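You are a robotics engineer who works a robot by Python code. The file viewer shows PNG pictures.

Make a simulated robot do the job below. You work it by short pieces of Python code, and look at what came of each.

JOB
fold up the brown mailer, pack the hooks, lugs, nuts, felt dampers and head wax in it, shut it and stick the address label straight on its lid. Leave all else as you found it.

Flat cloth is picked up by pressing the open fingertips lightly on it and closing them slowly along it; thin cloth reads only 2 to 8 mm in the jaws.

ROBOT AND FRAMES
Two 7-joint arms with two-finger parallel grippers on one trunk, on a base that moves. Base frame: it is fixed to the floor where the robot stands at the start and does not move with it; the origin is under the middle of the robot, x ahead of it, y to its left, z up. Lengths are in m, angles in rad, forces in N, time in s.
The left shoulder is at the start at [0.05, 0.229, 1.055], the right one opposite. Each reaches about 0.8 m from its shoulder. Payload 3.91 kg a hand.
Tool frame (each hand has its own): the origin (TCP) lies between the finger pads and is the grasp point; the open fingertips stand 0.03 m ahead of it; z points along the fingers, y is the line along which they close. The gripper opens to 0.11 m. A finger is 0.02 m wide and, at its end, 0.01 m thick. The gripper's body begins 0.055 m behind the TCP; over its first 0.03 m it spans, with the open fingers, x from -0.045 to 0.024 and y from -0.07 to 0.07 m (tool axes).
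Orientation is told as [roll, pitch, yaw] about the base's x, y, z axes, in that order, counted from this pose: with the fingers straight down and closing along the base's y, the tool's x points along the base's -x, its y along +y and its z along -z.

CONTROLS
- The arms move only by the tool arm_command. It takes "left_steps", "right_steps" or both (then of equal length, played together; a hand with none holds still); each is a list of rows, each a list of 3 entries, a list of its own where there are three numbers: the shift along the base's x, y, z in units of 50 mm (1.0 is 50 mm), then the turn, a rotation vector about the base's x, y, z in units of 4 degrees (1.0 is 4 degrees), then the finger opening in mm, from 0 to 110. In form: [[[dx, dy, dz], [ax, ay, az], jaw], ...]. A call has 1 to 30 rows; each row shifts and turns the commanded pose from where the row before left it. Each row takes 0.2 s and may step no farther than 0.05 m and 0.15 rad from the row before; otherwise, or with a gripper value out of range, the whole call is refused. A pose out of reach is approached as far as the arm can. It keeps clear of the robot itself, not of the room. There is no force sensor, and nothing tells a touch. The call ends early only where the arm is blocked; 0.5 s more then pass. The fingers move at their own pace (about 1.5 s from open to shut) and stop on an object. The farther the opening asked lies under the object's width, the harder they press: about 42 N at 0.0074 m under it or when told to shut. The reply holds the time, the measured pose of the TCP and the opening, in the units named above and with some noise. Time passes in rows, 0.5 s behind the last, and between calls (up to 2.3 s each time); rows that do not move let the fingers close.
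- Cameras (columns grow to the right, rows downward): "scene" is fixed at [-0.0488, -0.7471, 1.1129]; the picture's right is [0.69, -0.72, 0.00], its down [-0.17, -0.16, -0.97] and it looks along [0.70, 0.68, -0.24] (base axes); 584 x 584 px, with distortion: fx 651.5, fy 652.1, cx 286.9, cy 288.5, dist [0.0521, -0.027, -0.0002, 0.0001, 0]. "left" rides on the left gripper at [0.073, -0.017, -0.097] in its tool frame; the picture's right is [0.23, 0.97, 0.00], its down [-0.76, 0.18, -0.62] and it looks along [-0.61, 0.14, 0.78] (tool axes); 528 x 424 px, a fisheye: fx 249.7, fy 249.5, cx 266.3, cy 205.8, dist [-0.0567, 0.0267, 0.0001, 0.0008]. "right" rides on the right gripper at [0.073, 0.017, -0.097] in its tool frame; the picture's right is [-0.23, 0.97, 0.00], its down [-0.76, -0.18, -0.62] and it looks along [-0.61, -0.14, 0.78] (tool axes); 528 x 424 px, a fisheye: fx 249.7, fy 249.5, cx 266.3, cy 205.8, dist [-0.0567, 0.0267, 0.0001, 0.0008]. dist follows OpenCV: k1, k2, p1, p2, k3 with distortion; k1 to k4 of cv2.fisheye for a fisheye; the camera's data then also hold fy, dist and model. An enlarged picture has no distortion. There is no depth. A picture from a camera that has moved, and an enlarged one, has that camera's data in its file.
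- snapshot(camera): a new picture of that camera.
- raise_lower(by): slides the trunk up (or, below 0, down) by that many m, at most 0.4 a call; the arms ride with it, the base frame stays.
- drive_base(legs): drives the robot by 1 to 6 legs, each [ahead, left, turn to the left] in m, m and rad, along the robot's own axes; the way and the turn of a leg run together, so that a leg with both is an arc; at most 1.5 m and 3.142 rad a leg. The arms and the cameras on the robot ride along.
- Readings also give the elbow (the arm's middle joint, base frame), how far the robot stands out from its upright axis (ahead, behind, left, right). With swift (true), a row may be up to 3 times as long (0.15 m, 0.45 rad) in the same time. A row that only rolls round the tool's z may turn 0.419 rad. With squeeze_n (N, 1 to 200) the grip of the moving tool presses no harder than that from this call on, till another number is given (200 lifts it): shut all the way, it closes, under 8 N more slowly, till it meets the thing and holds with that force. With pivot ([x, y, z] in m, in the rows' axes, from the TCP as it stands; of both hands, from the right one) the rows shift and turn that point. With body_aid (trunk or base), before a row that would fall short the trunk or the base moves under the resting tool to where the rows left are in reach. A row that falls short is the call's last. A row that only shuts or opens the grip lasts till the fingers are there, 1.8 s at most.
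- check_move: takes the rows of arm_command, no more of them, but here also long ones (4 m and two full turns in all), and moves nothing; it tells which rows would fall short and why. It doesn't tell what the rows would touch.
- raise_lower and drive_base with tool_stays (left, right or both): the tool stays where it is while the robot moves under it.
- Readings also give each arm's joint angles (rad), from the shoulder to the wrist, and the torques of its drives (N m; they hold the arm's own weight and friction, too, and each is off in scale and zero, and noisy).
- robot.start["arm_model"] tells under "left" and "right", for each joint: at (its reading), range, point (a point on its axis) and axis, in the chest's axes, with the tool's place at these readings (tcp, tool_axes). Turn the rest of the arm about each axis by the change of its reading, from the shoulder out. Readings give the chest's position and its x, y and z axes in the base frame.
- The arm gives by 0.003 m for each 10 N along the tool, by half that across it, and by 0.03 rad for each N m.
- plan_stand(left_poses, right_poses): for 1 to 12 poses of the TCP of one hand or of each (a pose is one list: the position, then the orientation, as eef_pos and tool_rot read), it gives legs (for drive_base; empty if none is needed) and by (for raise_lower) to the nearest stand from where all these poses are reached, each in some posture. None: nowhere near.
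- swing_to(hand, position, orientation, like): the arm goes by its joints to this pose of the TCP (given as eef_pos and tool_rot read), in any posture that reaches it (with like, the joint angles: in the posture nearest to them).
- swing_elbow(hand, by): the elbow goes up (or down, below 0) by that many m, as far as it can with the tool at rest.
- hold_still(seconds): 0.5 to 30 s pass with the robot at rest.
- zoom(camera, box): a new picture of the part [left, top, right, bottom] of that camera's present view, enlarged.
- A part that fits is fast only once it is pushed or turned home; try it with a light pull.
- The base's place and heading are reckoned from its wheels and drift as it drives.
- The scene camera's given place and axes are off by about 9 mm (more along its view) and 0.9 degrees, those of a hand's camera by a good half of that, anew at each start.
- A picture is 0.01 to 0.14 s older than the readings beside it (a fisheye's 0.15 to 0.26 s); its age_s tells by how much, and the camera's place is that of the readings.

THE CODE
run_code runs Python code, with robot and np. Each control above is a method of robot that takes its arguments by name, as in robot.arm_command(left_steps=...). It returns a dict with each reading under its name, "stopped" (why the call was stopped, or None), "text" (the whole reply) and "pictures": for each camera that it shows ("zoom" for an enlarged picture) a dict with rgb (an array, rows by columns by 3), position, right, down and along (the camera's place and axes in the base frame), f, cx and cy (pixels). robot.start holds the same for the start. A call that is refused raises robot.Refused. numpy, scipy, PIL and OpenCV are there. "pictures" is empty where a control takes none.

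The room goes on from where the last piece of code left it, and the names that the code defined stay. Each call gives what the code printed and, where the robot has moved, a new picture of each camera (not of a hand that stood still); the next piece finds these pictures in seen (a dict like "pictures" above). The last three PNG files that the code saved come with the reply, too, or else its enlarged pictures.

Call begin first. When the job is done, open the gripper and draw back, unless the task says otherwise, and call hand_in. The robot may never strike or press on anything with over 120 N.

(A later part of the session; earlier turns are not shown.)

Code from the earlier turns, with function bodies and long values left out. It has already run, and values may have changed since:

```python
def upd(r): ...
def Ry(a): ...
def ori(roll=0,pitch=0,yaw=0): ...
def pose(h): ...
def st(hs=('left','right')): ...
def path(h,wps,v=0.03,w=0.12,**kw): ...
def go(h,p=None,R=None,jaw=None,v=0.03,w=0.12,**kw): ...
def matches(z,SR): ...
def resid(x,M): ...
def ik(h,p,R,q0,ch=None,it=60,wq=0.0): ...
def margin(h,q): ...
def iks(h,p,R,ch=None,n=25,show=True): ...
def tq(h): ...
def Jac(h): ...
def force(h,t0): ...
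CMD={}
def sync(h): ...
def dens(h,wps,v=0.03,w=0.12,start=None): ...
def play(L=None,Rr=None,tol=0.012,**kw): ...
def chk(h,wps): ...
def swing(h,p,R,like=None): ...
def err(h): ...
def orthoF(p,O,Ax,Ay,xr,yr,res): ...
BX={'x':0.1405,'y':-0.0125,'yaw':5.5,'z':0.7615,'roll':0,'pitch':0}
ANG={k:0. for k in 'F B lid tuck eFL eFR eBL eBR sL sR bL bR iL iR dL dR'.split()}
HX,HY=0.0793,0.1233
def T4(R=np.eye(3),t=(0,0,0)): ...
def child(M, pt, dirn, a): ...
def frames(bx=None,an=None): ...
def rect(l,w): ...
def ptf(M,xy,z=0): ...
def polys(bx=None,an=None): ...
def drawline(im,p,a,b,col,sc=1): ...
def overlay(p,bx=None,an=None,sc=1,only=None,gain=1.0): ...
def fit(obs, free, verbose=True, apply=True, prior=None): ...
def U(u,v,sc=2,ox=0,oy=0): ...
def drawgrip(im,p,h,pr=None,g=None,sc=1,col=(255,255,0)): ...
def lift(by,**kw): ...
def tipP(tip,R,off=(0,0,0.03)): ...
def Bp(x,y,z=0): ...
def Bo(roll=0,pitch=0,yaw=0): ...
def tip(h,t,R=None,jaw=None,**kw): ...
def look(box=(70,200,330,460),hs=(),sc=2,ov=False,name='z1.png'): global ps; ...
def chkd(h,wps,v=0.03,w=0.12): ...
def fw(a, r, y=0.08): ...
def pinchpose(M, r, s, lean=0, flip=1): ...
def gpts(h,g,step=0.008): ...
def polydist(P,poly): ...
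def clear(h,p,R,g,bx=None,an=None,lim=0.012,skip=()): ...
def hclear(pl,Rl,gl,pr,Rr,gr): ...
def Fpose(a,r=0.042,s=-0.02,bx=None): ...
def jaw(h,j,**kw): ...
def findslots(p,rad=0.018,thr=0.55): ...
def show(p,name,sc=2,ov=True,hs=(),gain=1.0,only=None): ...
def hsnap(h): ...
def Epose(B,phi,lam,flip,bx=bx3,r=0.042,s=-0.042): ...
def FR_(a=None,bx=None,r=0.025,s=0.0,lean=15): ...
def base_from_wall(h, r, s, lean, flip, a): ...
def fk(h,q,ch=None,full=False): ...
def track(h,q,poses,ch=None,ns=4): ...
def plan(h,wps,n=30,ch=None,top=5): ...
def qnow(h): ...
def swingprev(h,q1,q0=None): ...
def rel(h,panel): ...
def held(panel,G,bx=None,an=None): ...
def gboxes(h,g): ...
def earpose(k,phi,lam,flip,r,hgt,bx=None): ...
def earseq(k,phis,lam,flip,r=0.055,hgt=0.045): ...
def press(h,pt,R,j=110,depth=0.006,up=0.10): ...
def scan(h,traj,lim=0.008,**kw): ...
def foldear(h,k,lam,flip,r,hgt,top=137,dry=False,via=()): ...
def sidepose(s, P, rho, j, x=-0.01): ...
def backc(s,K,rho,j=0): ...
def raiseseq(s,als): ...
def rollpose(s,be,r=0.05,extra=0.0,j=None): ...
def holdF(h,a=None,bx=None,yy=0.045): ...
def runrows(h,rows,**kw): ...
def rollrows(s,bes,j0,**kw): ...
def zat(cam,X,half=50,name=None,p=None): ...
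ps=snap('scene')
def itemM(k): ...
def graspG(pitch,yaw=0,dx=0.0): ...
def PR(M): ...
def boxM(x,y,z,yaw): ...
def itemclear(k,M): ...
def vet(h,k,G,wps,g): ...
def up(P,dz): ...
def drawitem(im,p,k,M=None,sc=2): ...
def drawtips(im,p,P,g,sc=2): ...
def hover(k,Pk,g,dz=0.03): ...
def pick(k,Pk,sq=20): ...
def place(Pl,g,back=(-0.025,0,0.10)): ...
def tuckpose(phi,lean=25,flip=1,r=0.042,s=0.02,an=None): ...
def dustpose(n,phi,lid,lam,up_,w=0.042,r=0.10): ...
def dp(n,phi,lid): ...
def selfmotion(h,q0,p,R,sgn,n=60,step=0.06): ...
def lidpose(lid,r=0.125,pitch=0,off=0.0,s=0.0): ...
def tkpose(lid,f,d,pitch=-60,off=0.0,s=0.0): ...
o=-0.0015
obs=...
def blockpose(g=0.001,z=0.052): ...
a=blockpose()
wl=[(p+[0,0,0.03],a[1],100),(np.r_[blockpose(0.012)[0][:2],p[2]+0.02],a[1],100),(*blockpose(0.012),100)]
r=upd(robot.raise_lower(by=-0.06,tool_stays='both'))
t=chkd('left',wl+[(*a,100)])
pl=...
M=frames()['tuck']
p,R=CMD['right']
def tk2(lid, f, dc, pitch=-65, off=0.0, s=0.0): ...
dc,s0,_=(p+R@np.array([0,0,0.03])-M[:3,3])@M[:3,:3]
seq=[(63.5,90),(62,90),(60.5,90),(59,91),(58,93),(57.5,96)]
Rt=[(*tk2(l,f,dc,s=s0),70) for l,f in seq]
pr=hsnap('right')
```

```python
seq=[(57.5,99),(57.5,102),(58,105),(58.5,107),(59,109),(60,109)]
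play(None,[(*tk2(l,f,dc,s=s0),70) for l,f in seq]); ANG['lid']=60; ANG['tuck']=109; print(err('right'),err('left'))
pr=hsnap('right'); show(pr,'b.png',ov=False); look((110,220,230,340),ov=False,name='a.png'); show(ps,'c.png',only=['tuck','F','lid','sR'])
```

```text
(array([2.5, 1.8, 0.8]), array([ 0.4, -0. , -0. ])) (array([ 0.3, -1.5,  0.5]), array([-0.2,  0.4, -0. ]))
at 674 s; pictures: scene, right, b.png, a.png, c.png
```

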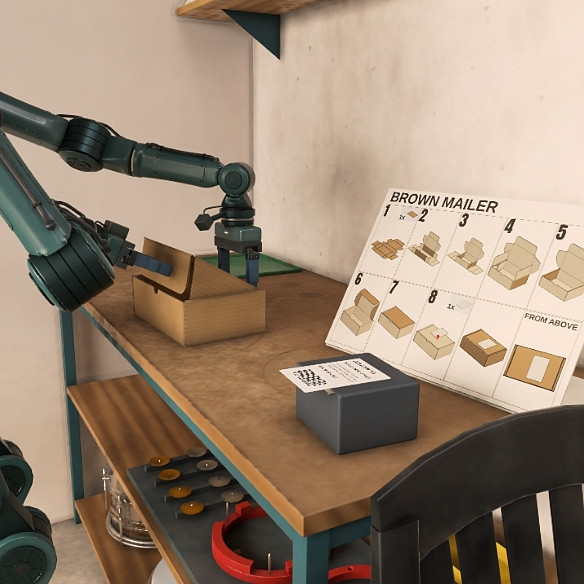

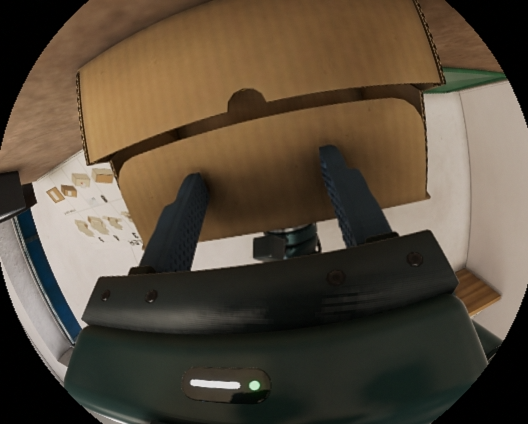

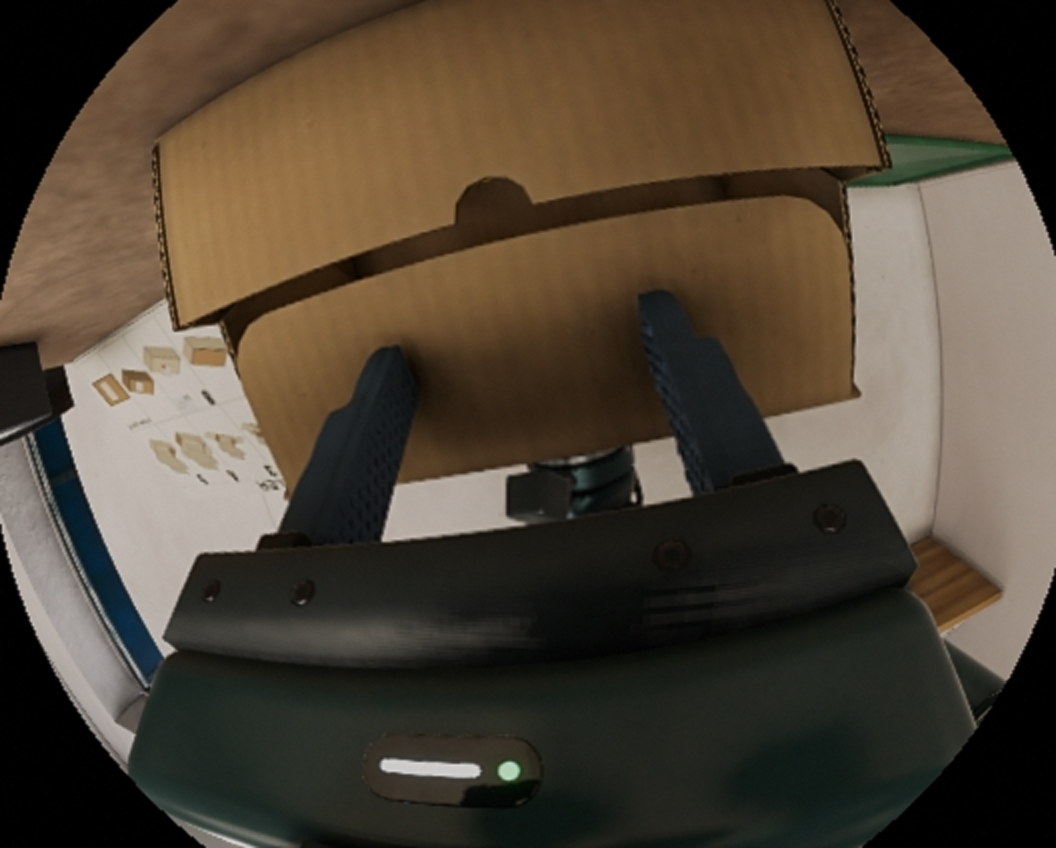

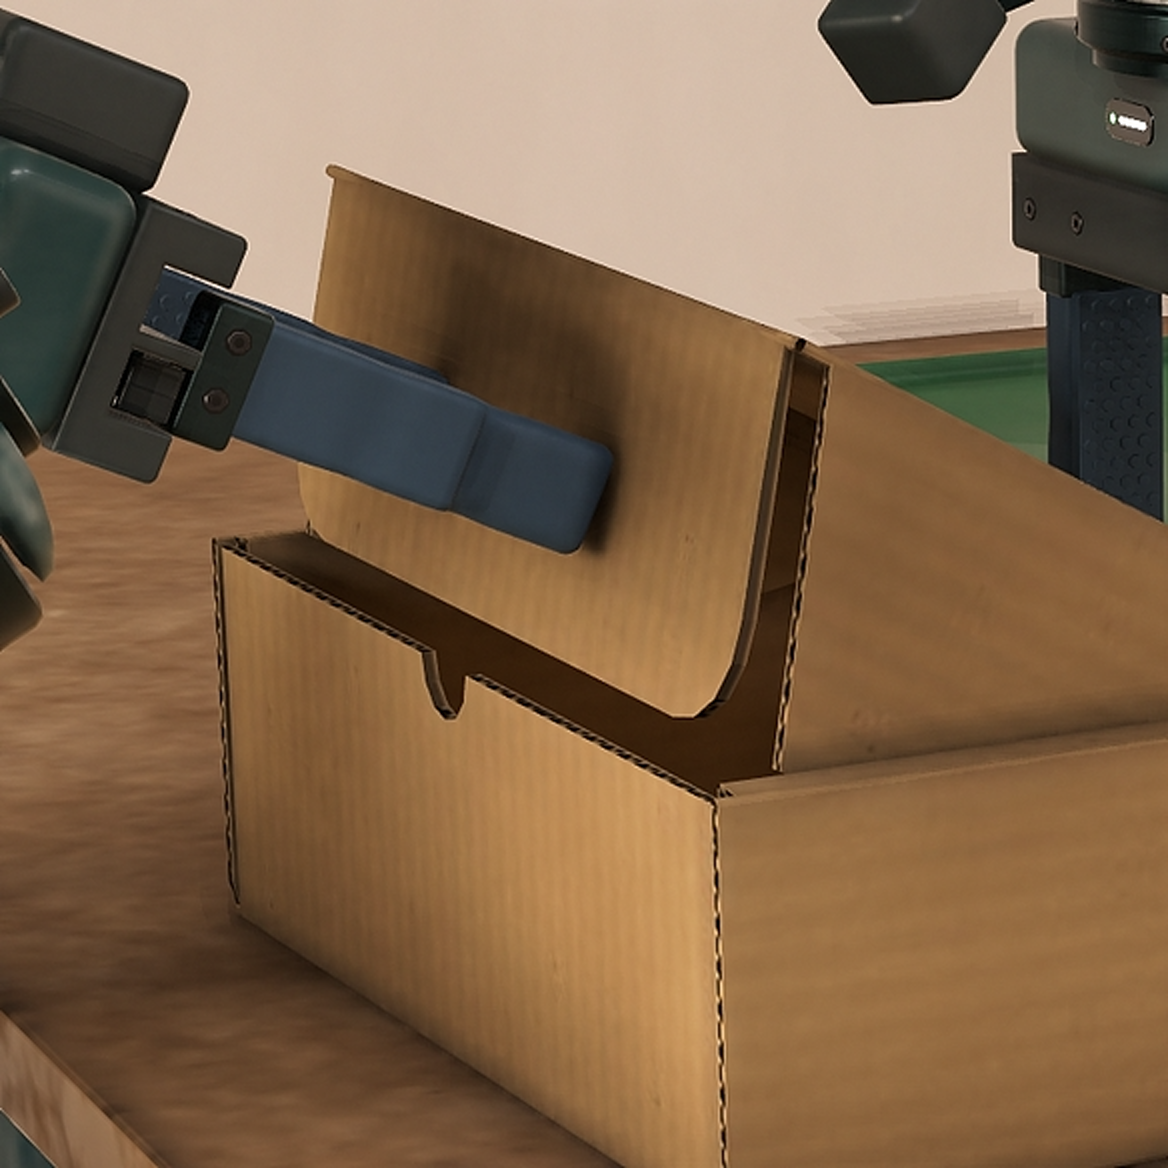

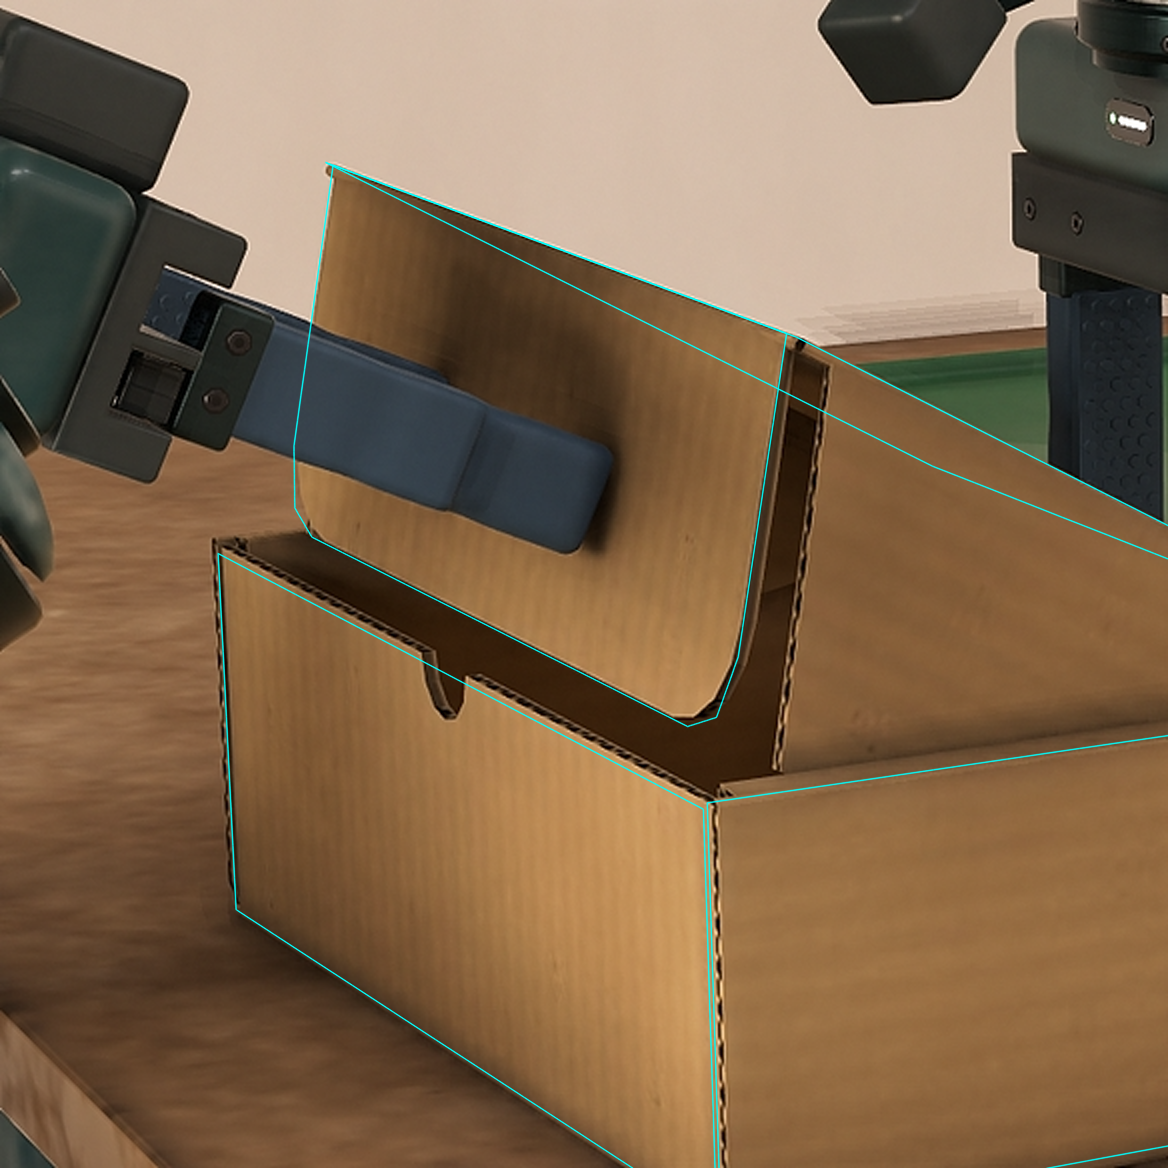

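```python
seq=[(61,109),(62,109),(63,109),(64,108.5),(65,108),(66,107.5),(67,107),(68,106)]
Rt=[(*tk2(l,f,dc,s=s0),70) for l,f in seq]
print(clear('right',*Rt[-1],an={'lid':68,'tuck':106},lim=0.02))
play(None,Rt); ANG['lid']=68; ANG['tuck']=106; print(err('right'),err('left'))
pr=hsnap('right'); show(pr,'b.png',ov=False); look((110,220,230,340),ov=False,name='a.png'); show(ps,'c.png',only=['tuck','F','lid','sR'])
```

```text
{'F': (9, 'tip+'), 'tuck': (0, 'tip+')}
(array([3.2, 2. , 2.3]), array([ 0.4,  0.1, -0. ])) (array([ 0.4, -1.4,  0.3]), array([-0.2,  0.5, -0. ]))
at 676 s; pictures: scene, right, b.png, a.png, c.png
```

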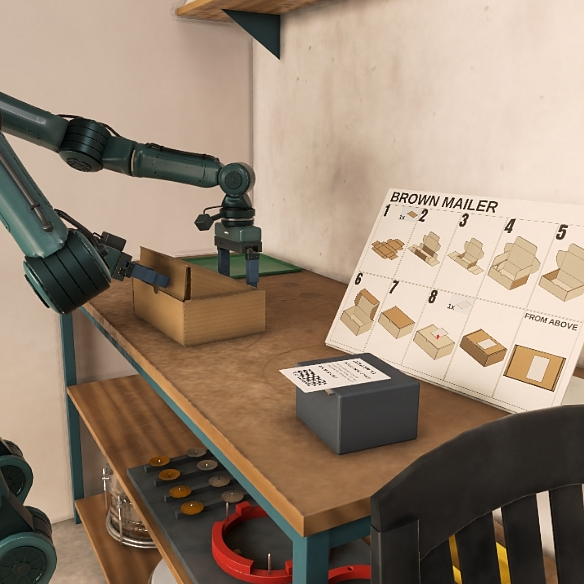

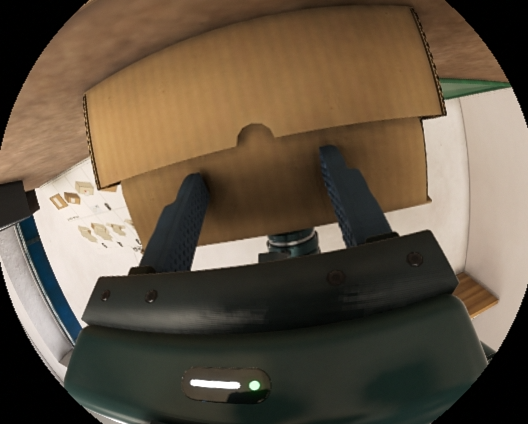

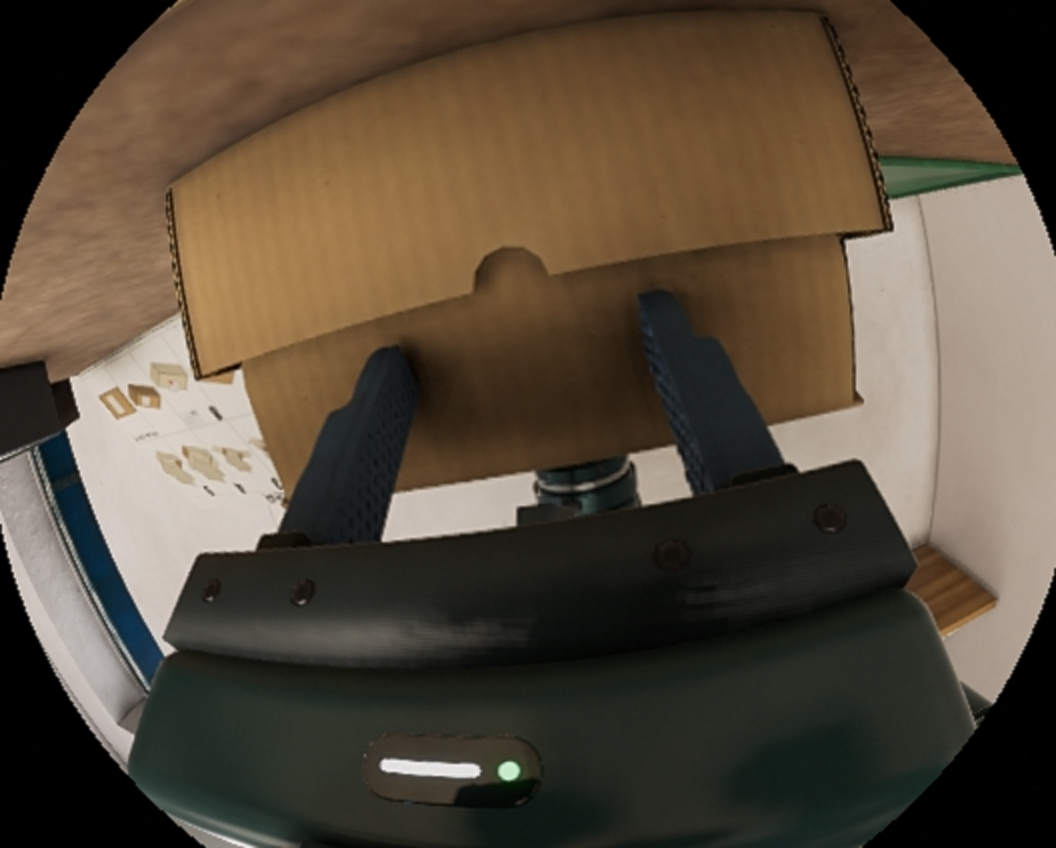

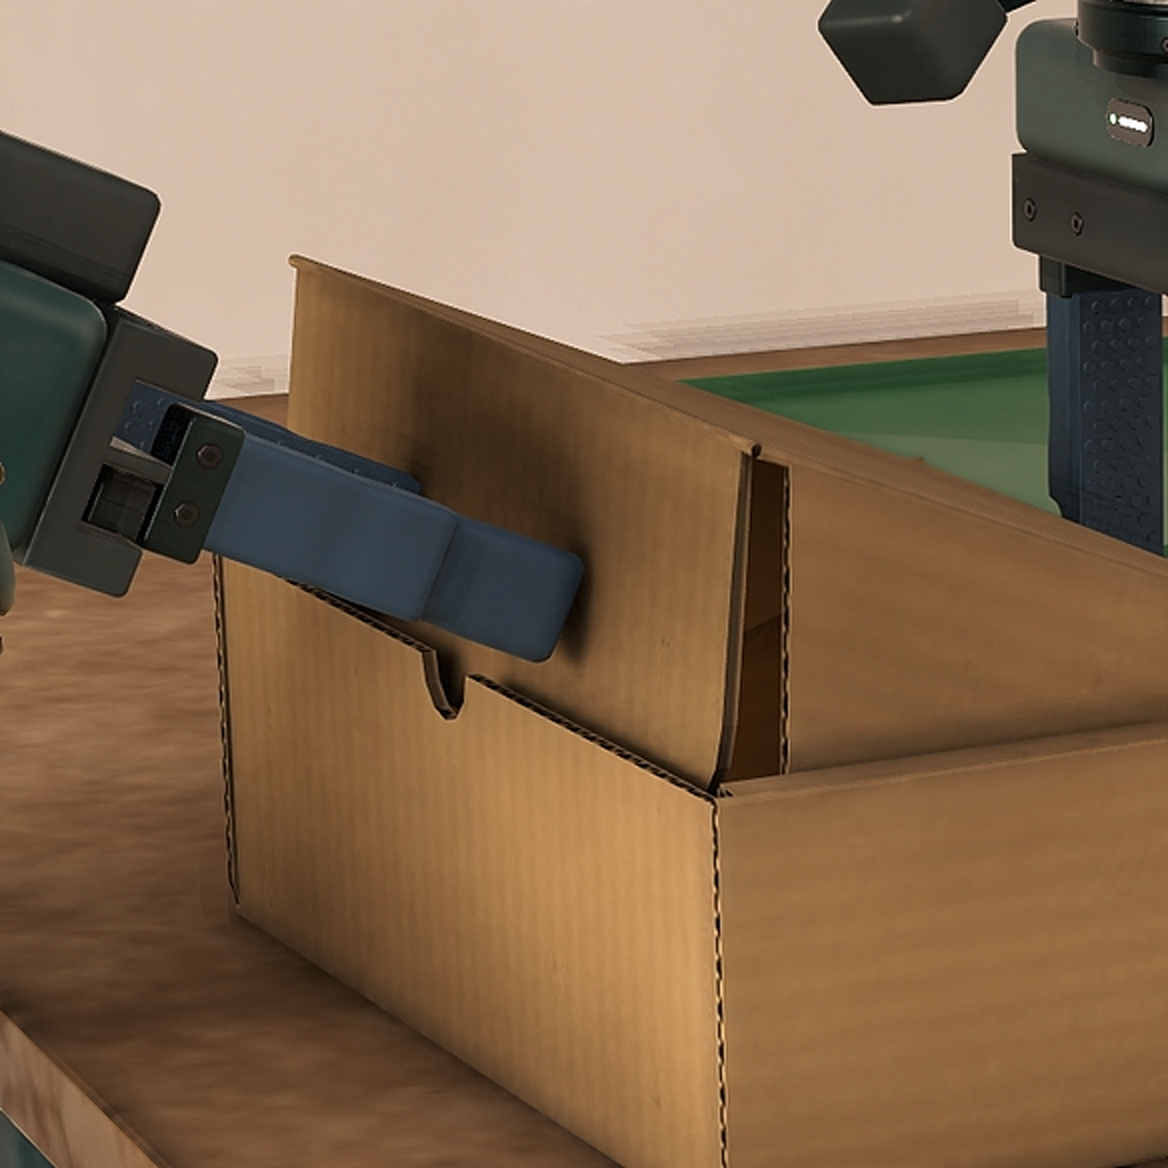

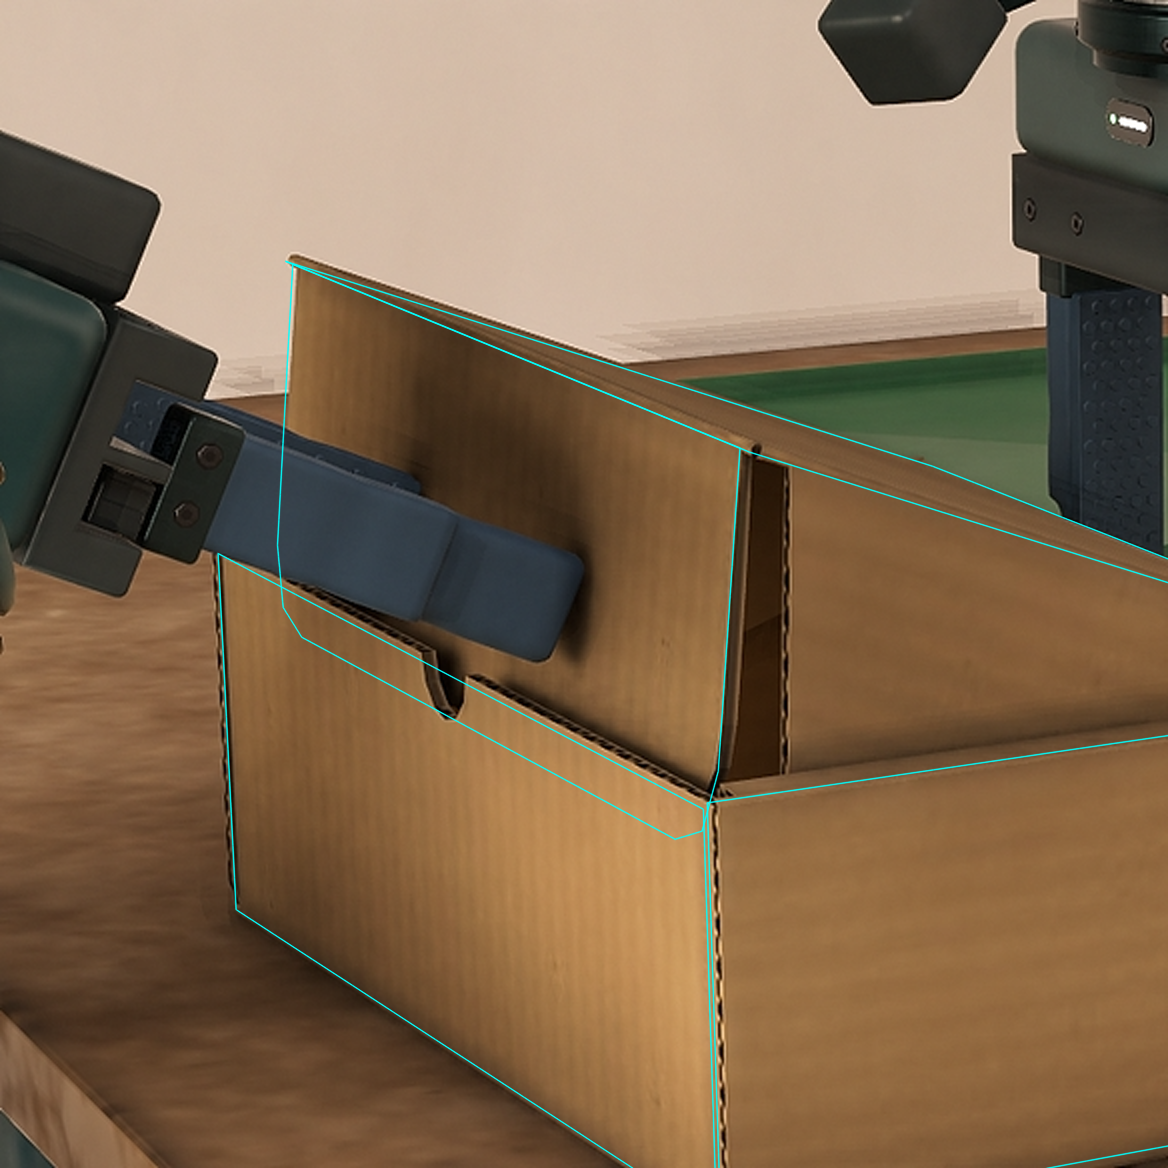

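```python
seq=[(69,104.5),(70,102.5)]
Rt=[(*tk2(l,f,dc,s=s0),70) for l,f in seq]; print(clear('right',*Rt[-1],an={'lid':70,'tuck':102.5},lim=0.02))
play(None,Rt); ANG['lid']=69.3; ANG['tuck']=103
a=lidpose(69.3,r=0.12,off=0.004); b=blockpose(0.008)
wl=[(*b,100),(b[0]+[0,0,0.06],b[1],100),(a[0]+[0.03,0,0.02],a[1],100),(*a,100)]
print(scan('left',dens('left',wl,0.01,0.05),lim=0.015), hclear(*a,100,*CMD['right'],70))
path('left',wl[:1],v=0.003); path('left',wl[1:],v=0.02); print(err('left'))
pl=hsnap('left'); show(pl,'b.png'); look((110,220,270,380),ov=True,name='c.png')
```

```text
{'F': (4, 'tip-'), 'tuck': (0, 'tip+')}
{'B': (8, 'fin+', 0), 'lid': (4, 'tip+', 20)} (49, 'tip-', 'tip-')
(array([-2.2, -1.1, -0.3]), array([-0.2,  0.5,  0.2]))
at 681 s; pictures: scene, right, left, b.png, c.png
```

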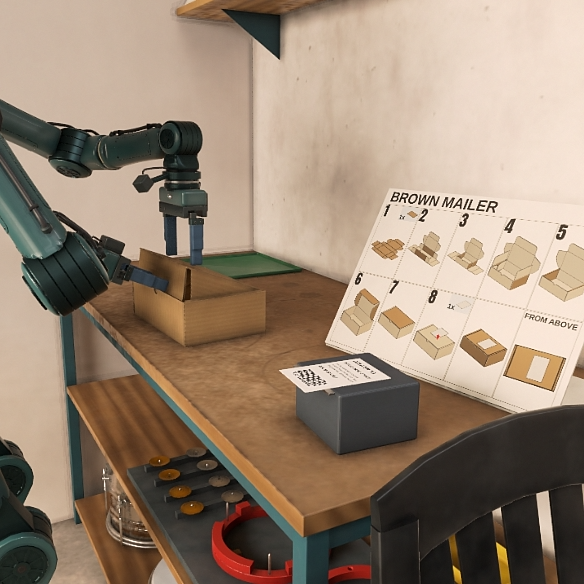

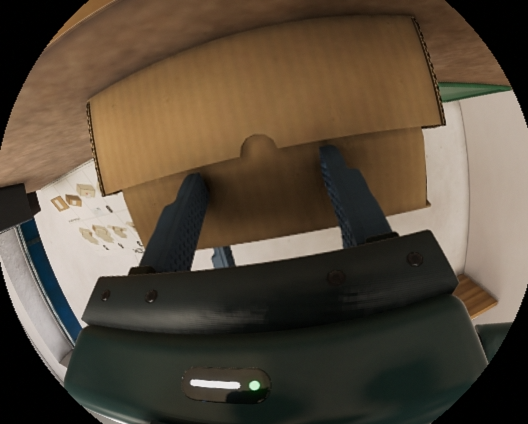

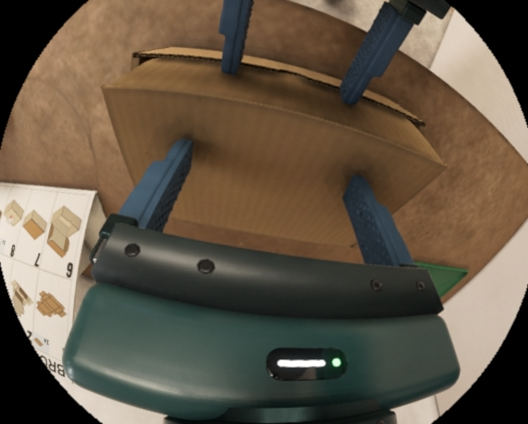

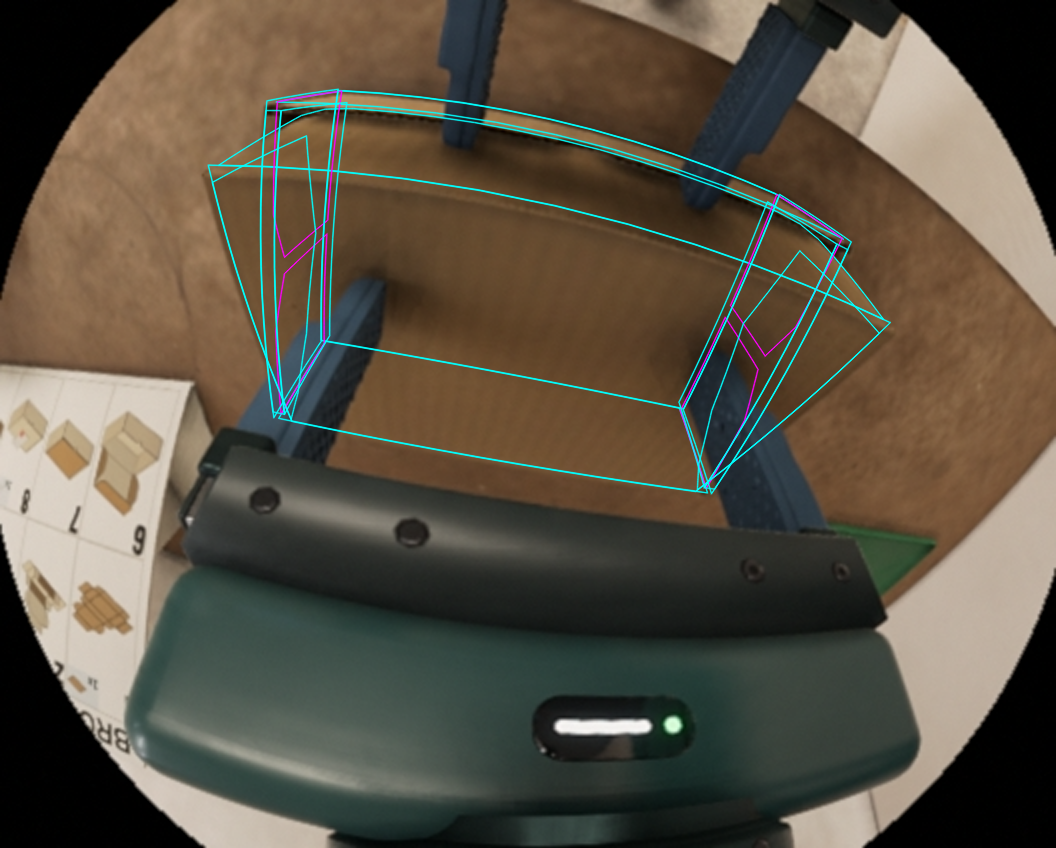

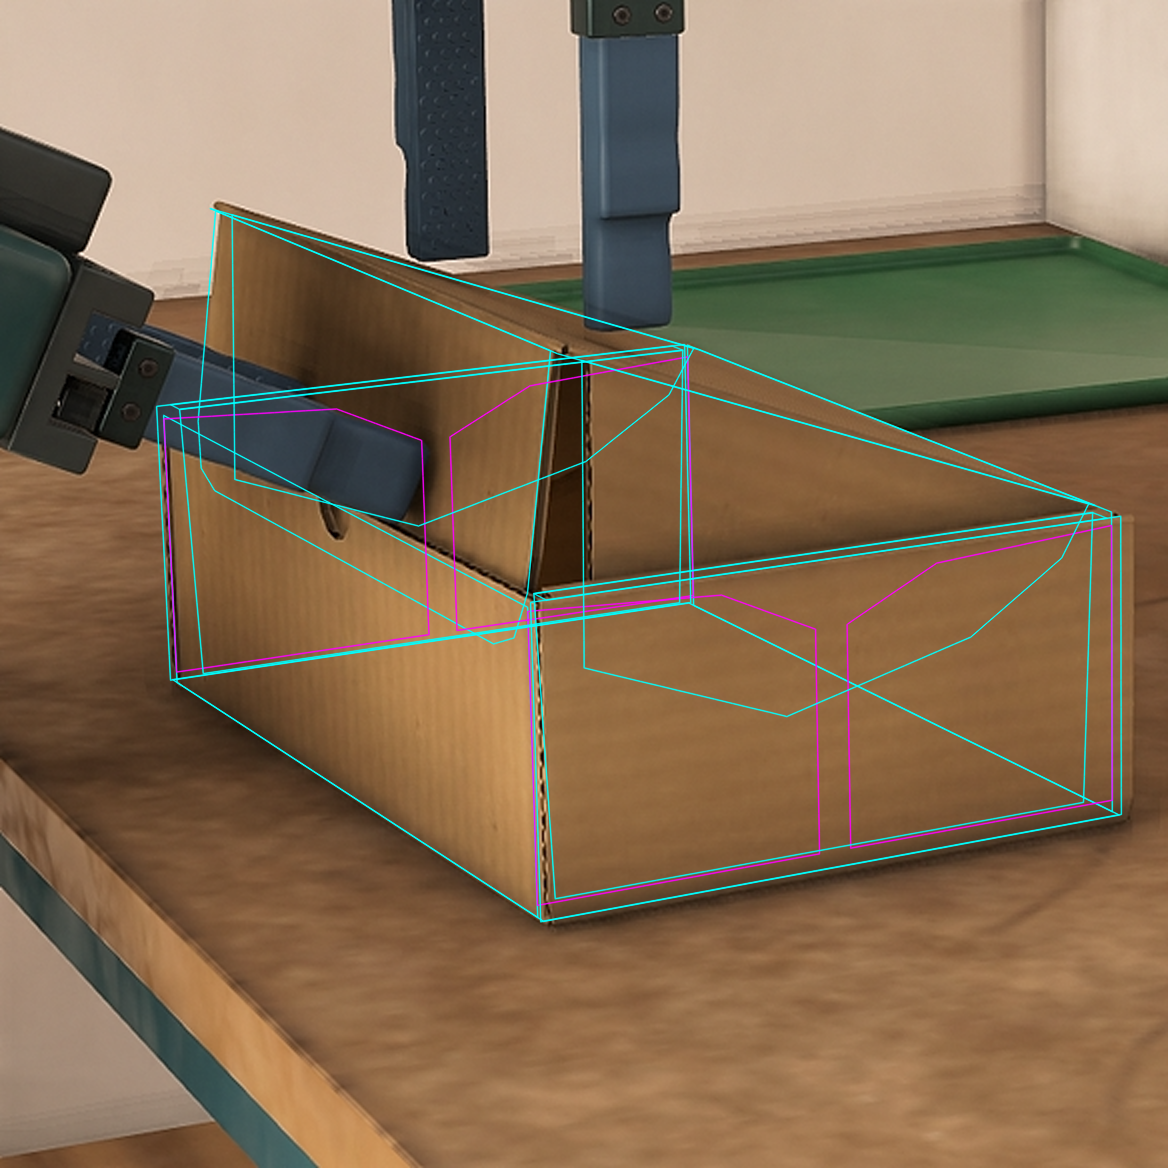

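```python
BX['x']+=0.0015
go('left',*lidpose(69.6,r=0.121),100,v=0.003)
p,R=CMD['right']; path('right',[(p+[-0.006,0,0.001],R,70)],v=0.003); path('right',[(p+[-0.03,-0.002,0.02],R,70)],v=0.015)
t0=tq('left')
play([(*lidpose(l,r=0.121),100) for l in np.linspace(71,82,9)]); ANG['lid']=82; ANG['tuck']=94; print(err('left'),force('left',t0))
pl=hsnap('left'); show(pl,'b.png',ov=False); look((110,220,270,380),ov=False,name='c.png')
```

```text
(array([-0. , -0.7,  1.4]), array([-0.1,  0.7,  0.2])) [ 0.35315125 -0.66475775 -0.13437938]
at 686 s; pictures: scene, right, left, b.png, c.png
```

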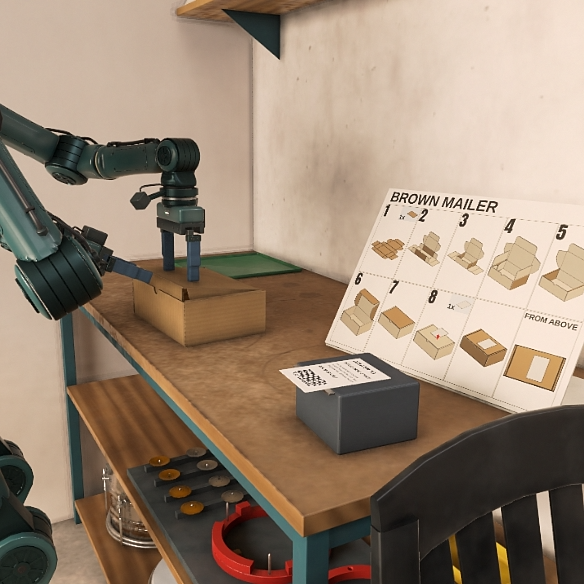

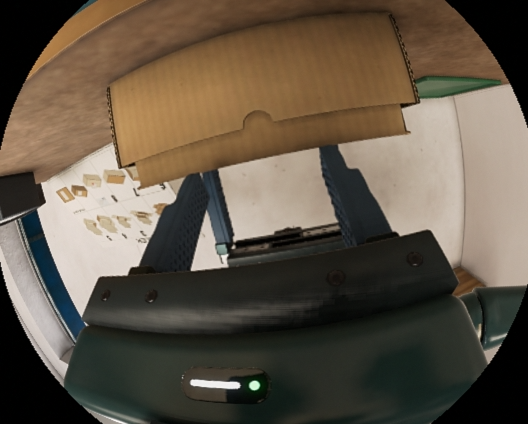

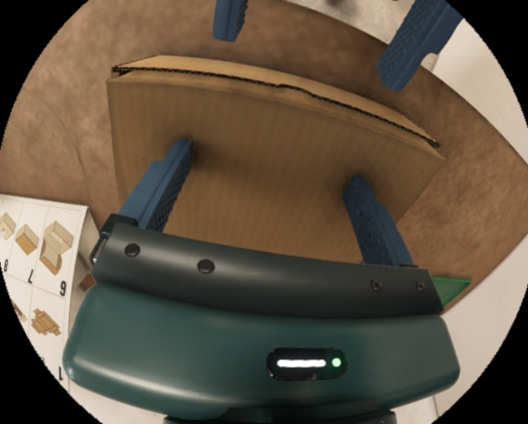

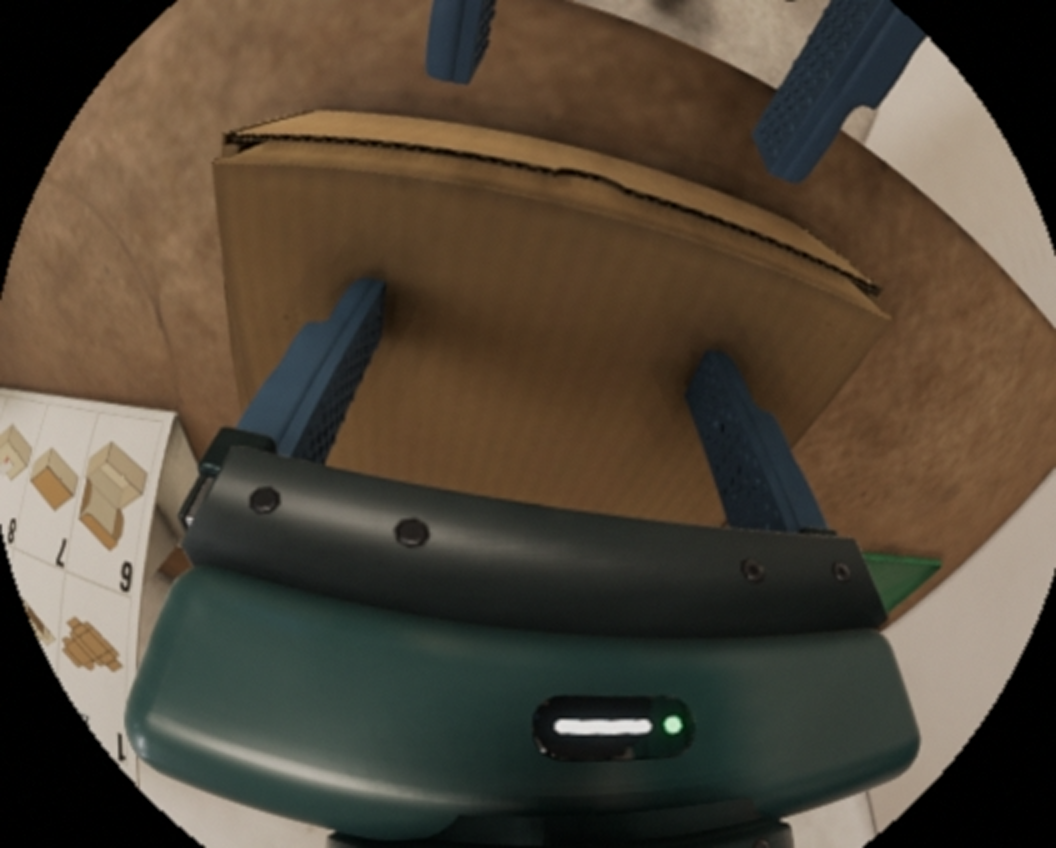

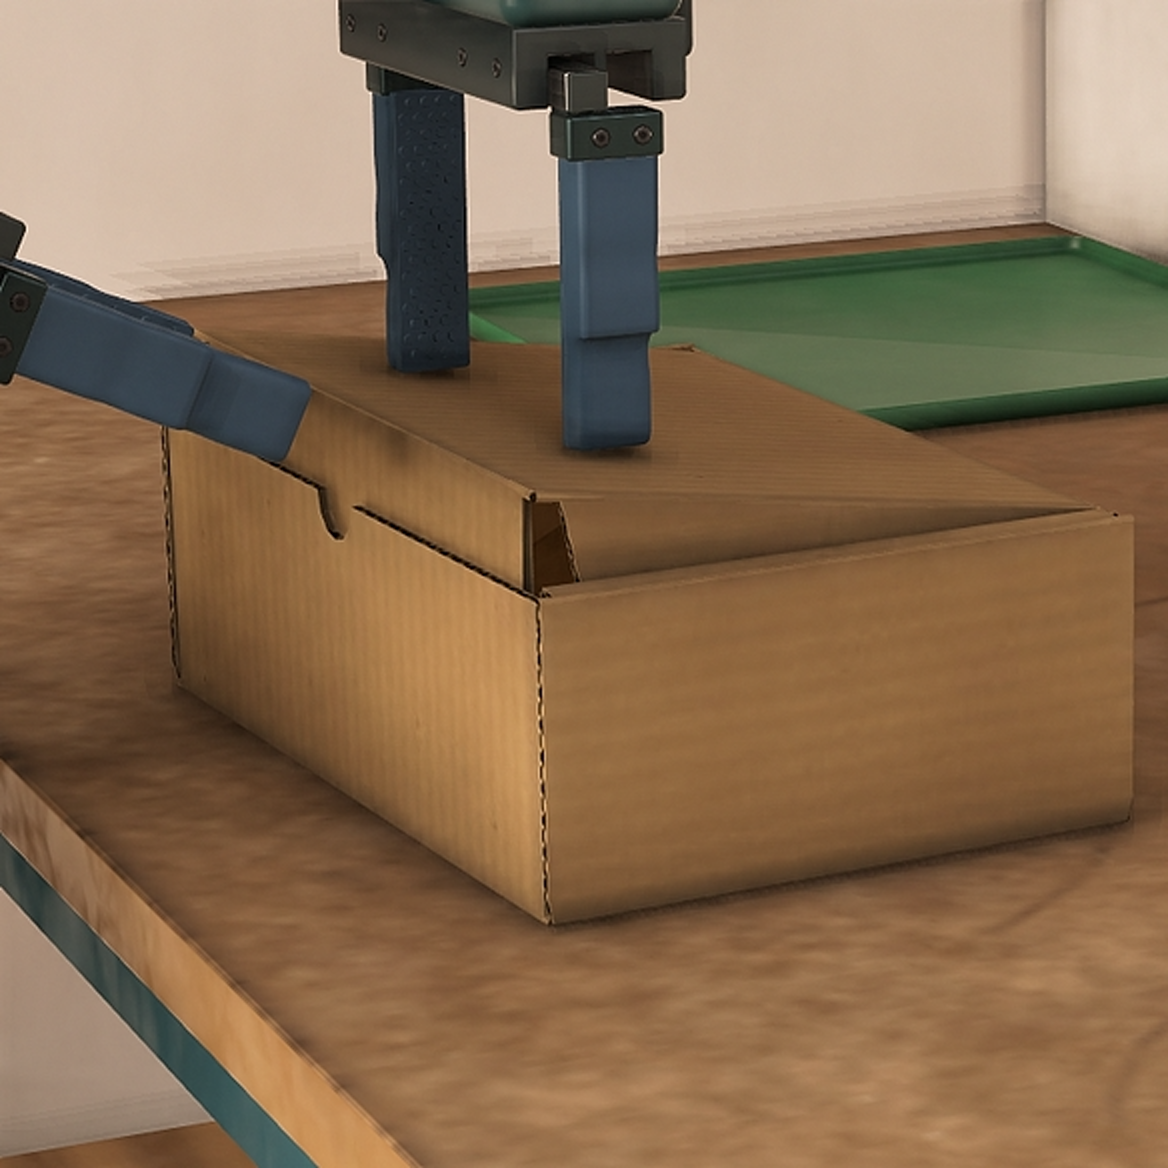

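```python
for grp in ((83.5,85,86.5,88),(89,90),(91,),(92,)):
    play([(*lidpose(l,r=0.121),100) for l in grp]); print(grp[-1],err('left')[0],np.round(force('left',t0),1),np.round(pose('left')[0][2]-0.03,4))
    if err('left')[0][2]>4.5: break
ANG['lid']=90; ANG['tuck']=90
pl=hsnap('left'); show(pl,'b.png',ov=False); look((120,230,270,380),ov=False,name='c.png')
```

```text
88 [-0.1 -1.3 -0.5] [-0.5 -0.9 -1.7] 0.8452
90 [-0.4 -1.5  0.6] [-0.  -1.  -1.9] 0.8421
91 [-1.5 -2.2  0.1] [-1.4 -1.4 -0.8] 0.8395
92 [-0.6 -0.7 -0.4] [-1.4 -0.7 -1.9] 0.8369
at 690 s; pictures: scene, left, b.png, c.png
```

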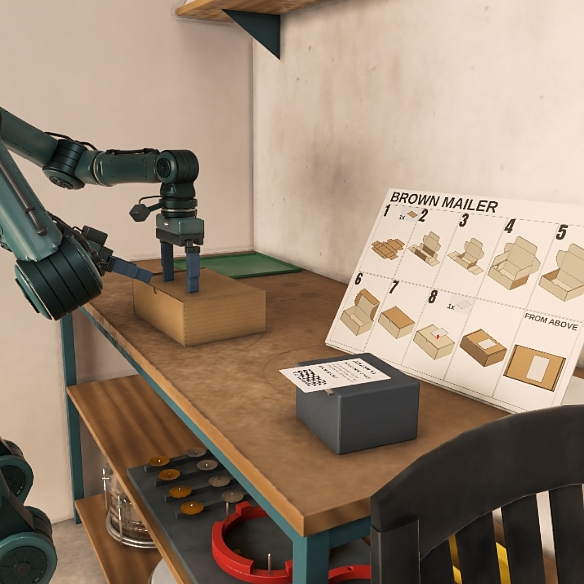

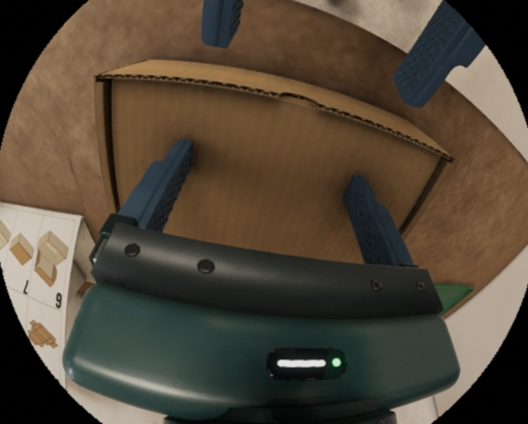

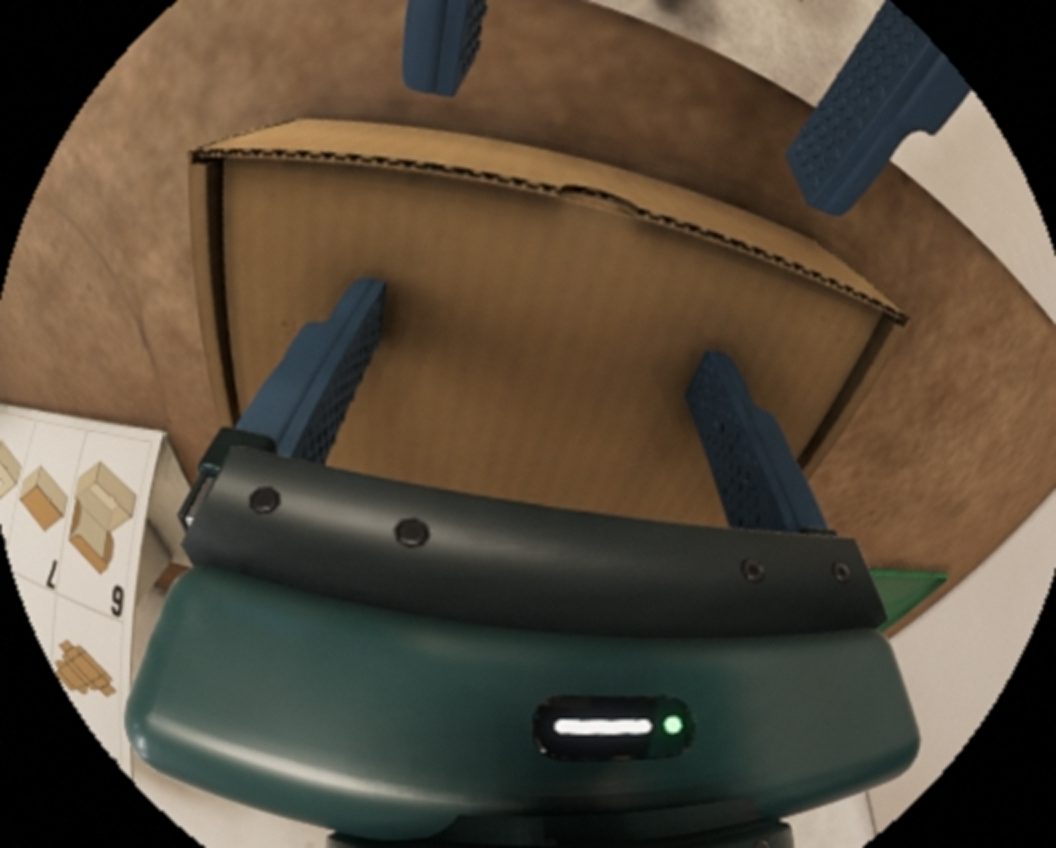

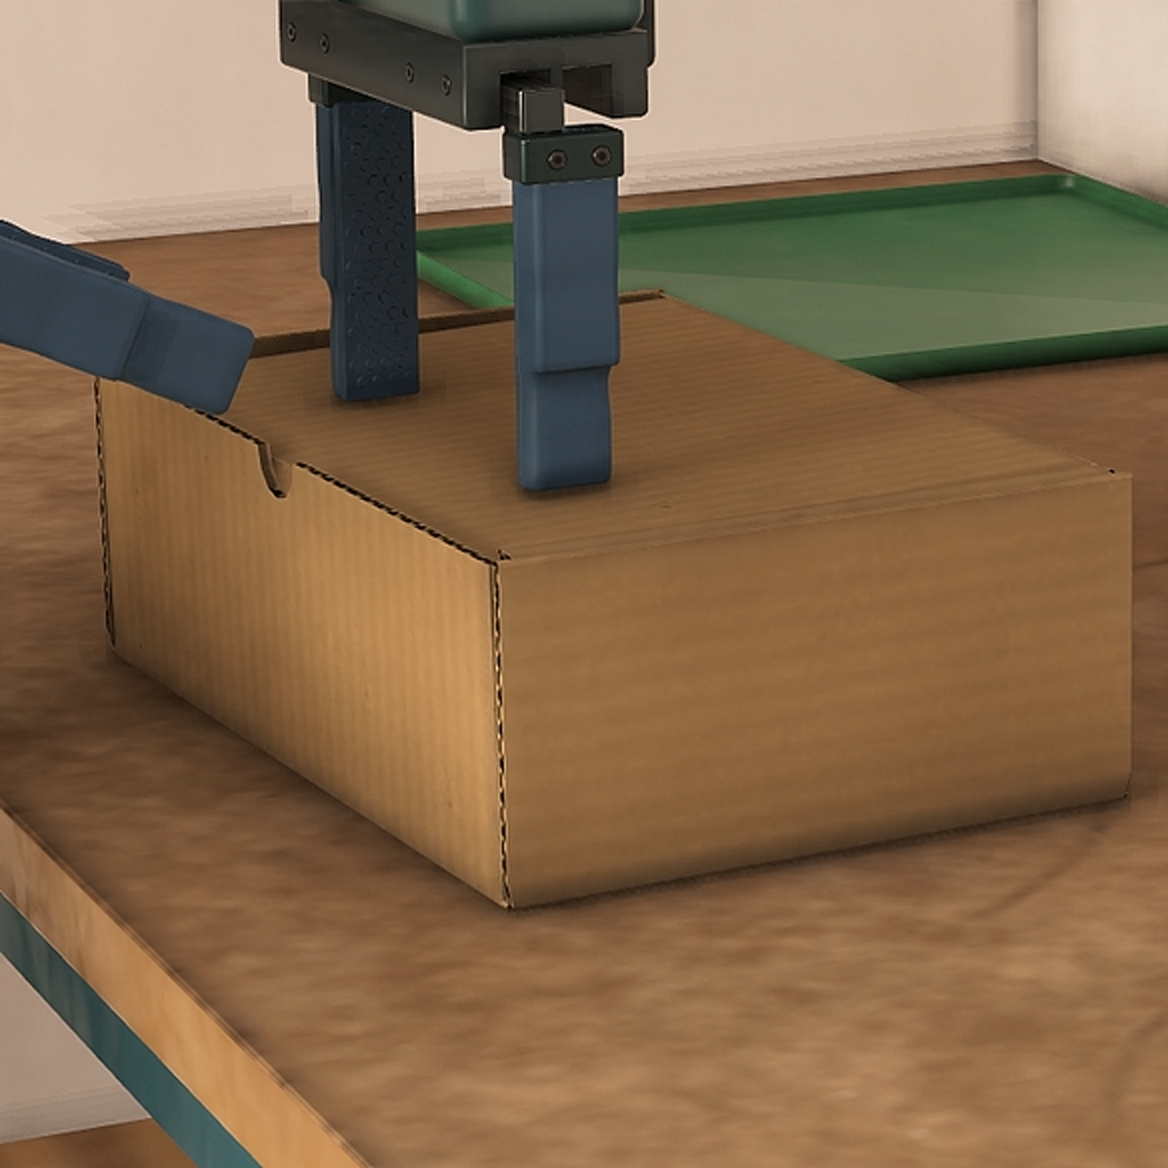

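```python
p,R=CMD['left']; go('left',p+[0,0,0.012],R,100,v=0.003)
look((120,230,270,380),ov=False,name='a.png')
go('left',p+[0,0,0.08],R,100,v=0.02)
p2,R2=CMD['right']; path('right',[(p2+[-0.005,-0.10,0.04],R2,70),(np.array([0.03,-0.28,1.0]),ori(0,-35,0),70)],v=0.03)
robot.hold_still(seconds=3); st()
pl=hsnap('left'); show(pl,'b.png',ov=True); look((120,230,270,380),ov=False,name='c.png')
```

```text
NOTE: ['right hand out of reach, approached as far as the arm can: row 6 (row 6: joint 4 at its end (1 is at the shoulder); short by 0.01 m and 0.017 rad)']
OFF right [-0.0171  0.1356 -0.0597] 23.2
left [0.1112 0.0046 0.9479] [-0.1  0.6  4.4] gap 0.1002 q [ 1.12  0.18 -1.23  1.52  1.12 -1.78  1.29] el [-0.01  0.27  1.08]
right [ 0.0129 -0.1444  0.9403] [  1.  -58.    2.5] gap 0.0701 q [ 0.51  0.91 -1.4   2.51 -0.36 -1.51  1.44] el [-0.18 -0.45  1.03]
t 693.8 stopped None chest [-0.3362  0.006   1.2094]
Traceback (most recent call last):
  File "code138", line 4, in <module>
    p2,R2=CMD['right']; path('right',[(p2+[-0.005,-0.10,0.04],R2,70),(np.array([0.03,-0.28,1.0]),ori(0,-35,0),70)],v=0.03)
                        ~~~~^^^^^^^^^^^^^^^^^^^^^^^^^^^^^^^^^^^^^^^^^^^^^^^^^^^^^^^^^^^^^^^^^^^^^^^^^^^^^^^^^^^^^^^^^^^^^^
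  File "code10", line 47, in path
    t=dens(h,wps,v,w); return play(t,None,**kw) if h=='left' else play(None,t,**kw)
                                                                  ~~~~^^^^^^^^^^^^^
  File "code17", line 34, in play
    st(); raise RuntimeError('move fell short')
          ^^^^^^^^^^^^^^^^^^^^^^^^^^^^^^^^^^^^^
RuntimeError: move fell short
at 694 s; pictures: scene, right, left, a.png
```

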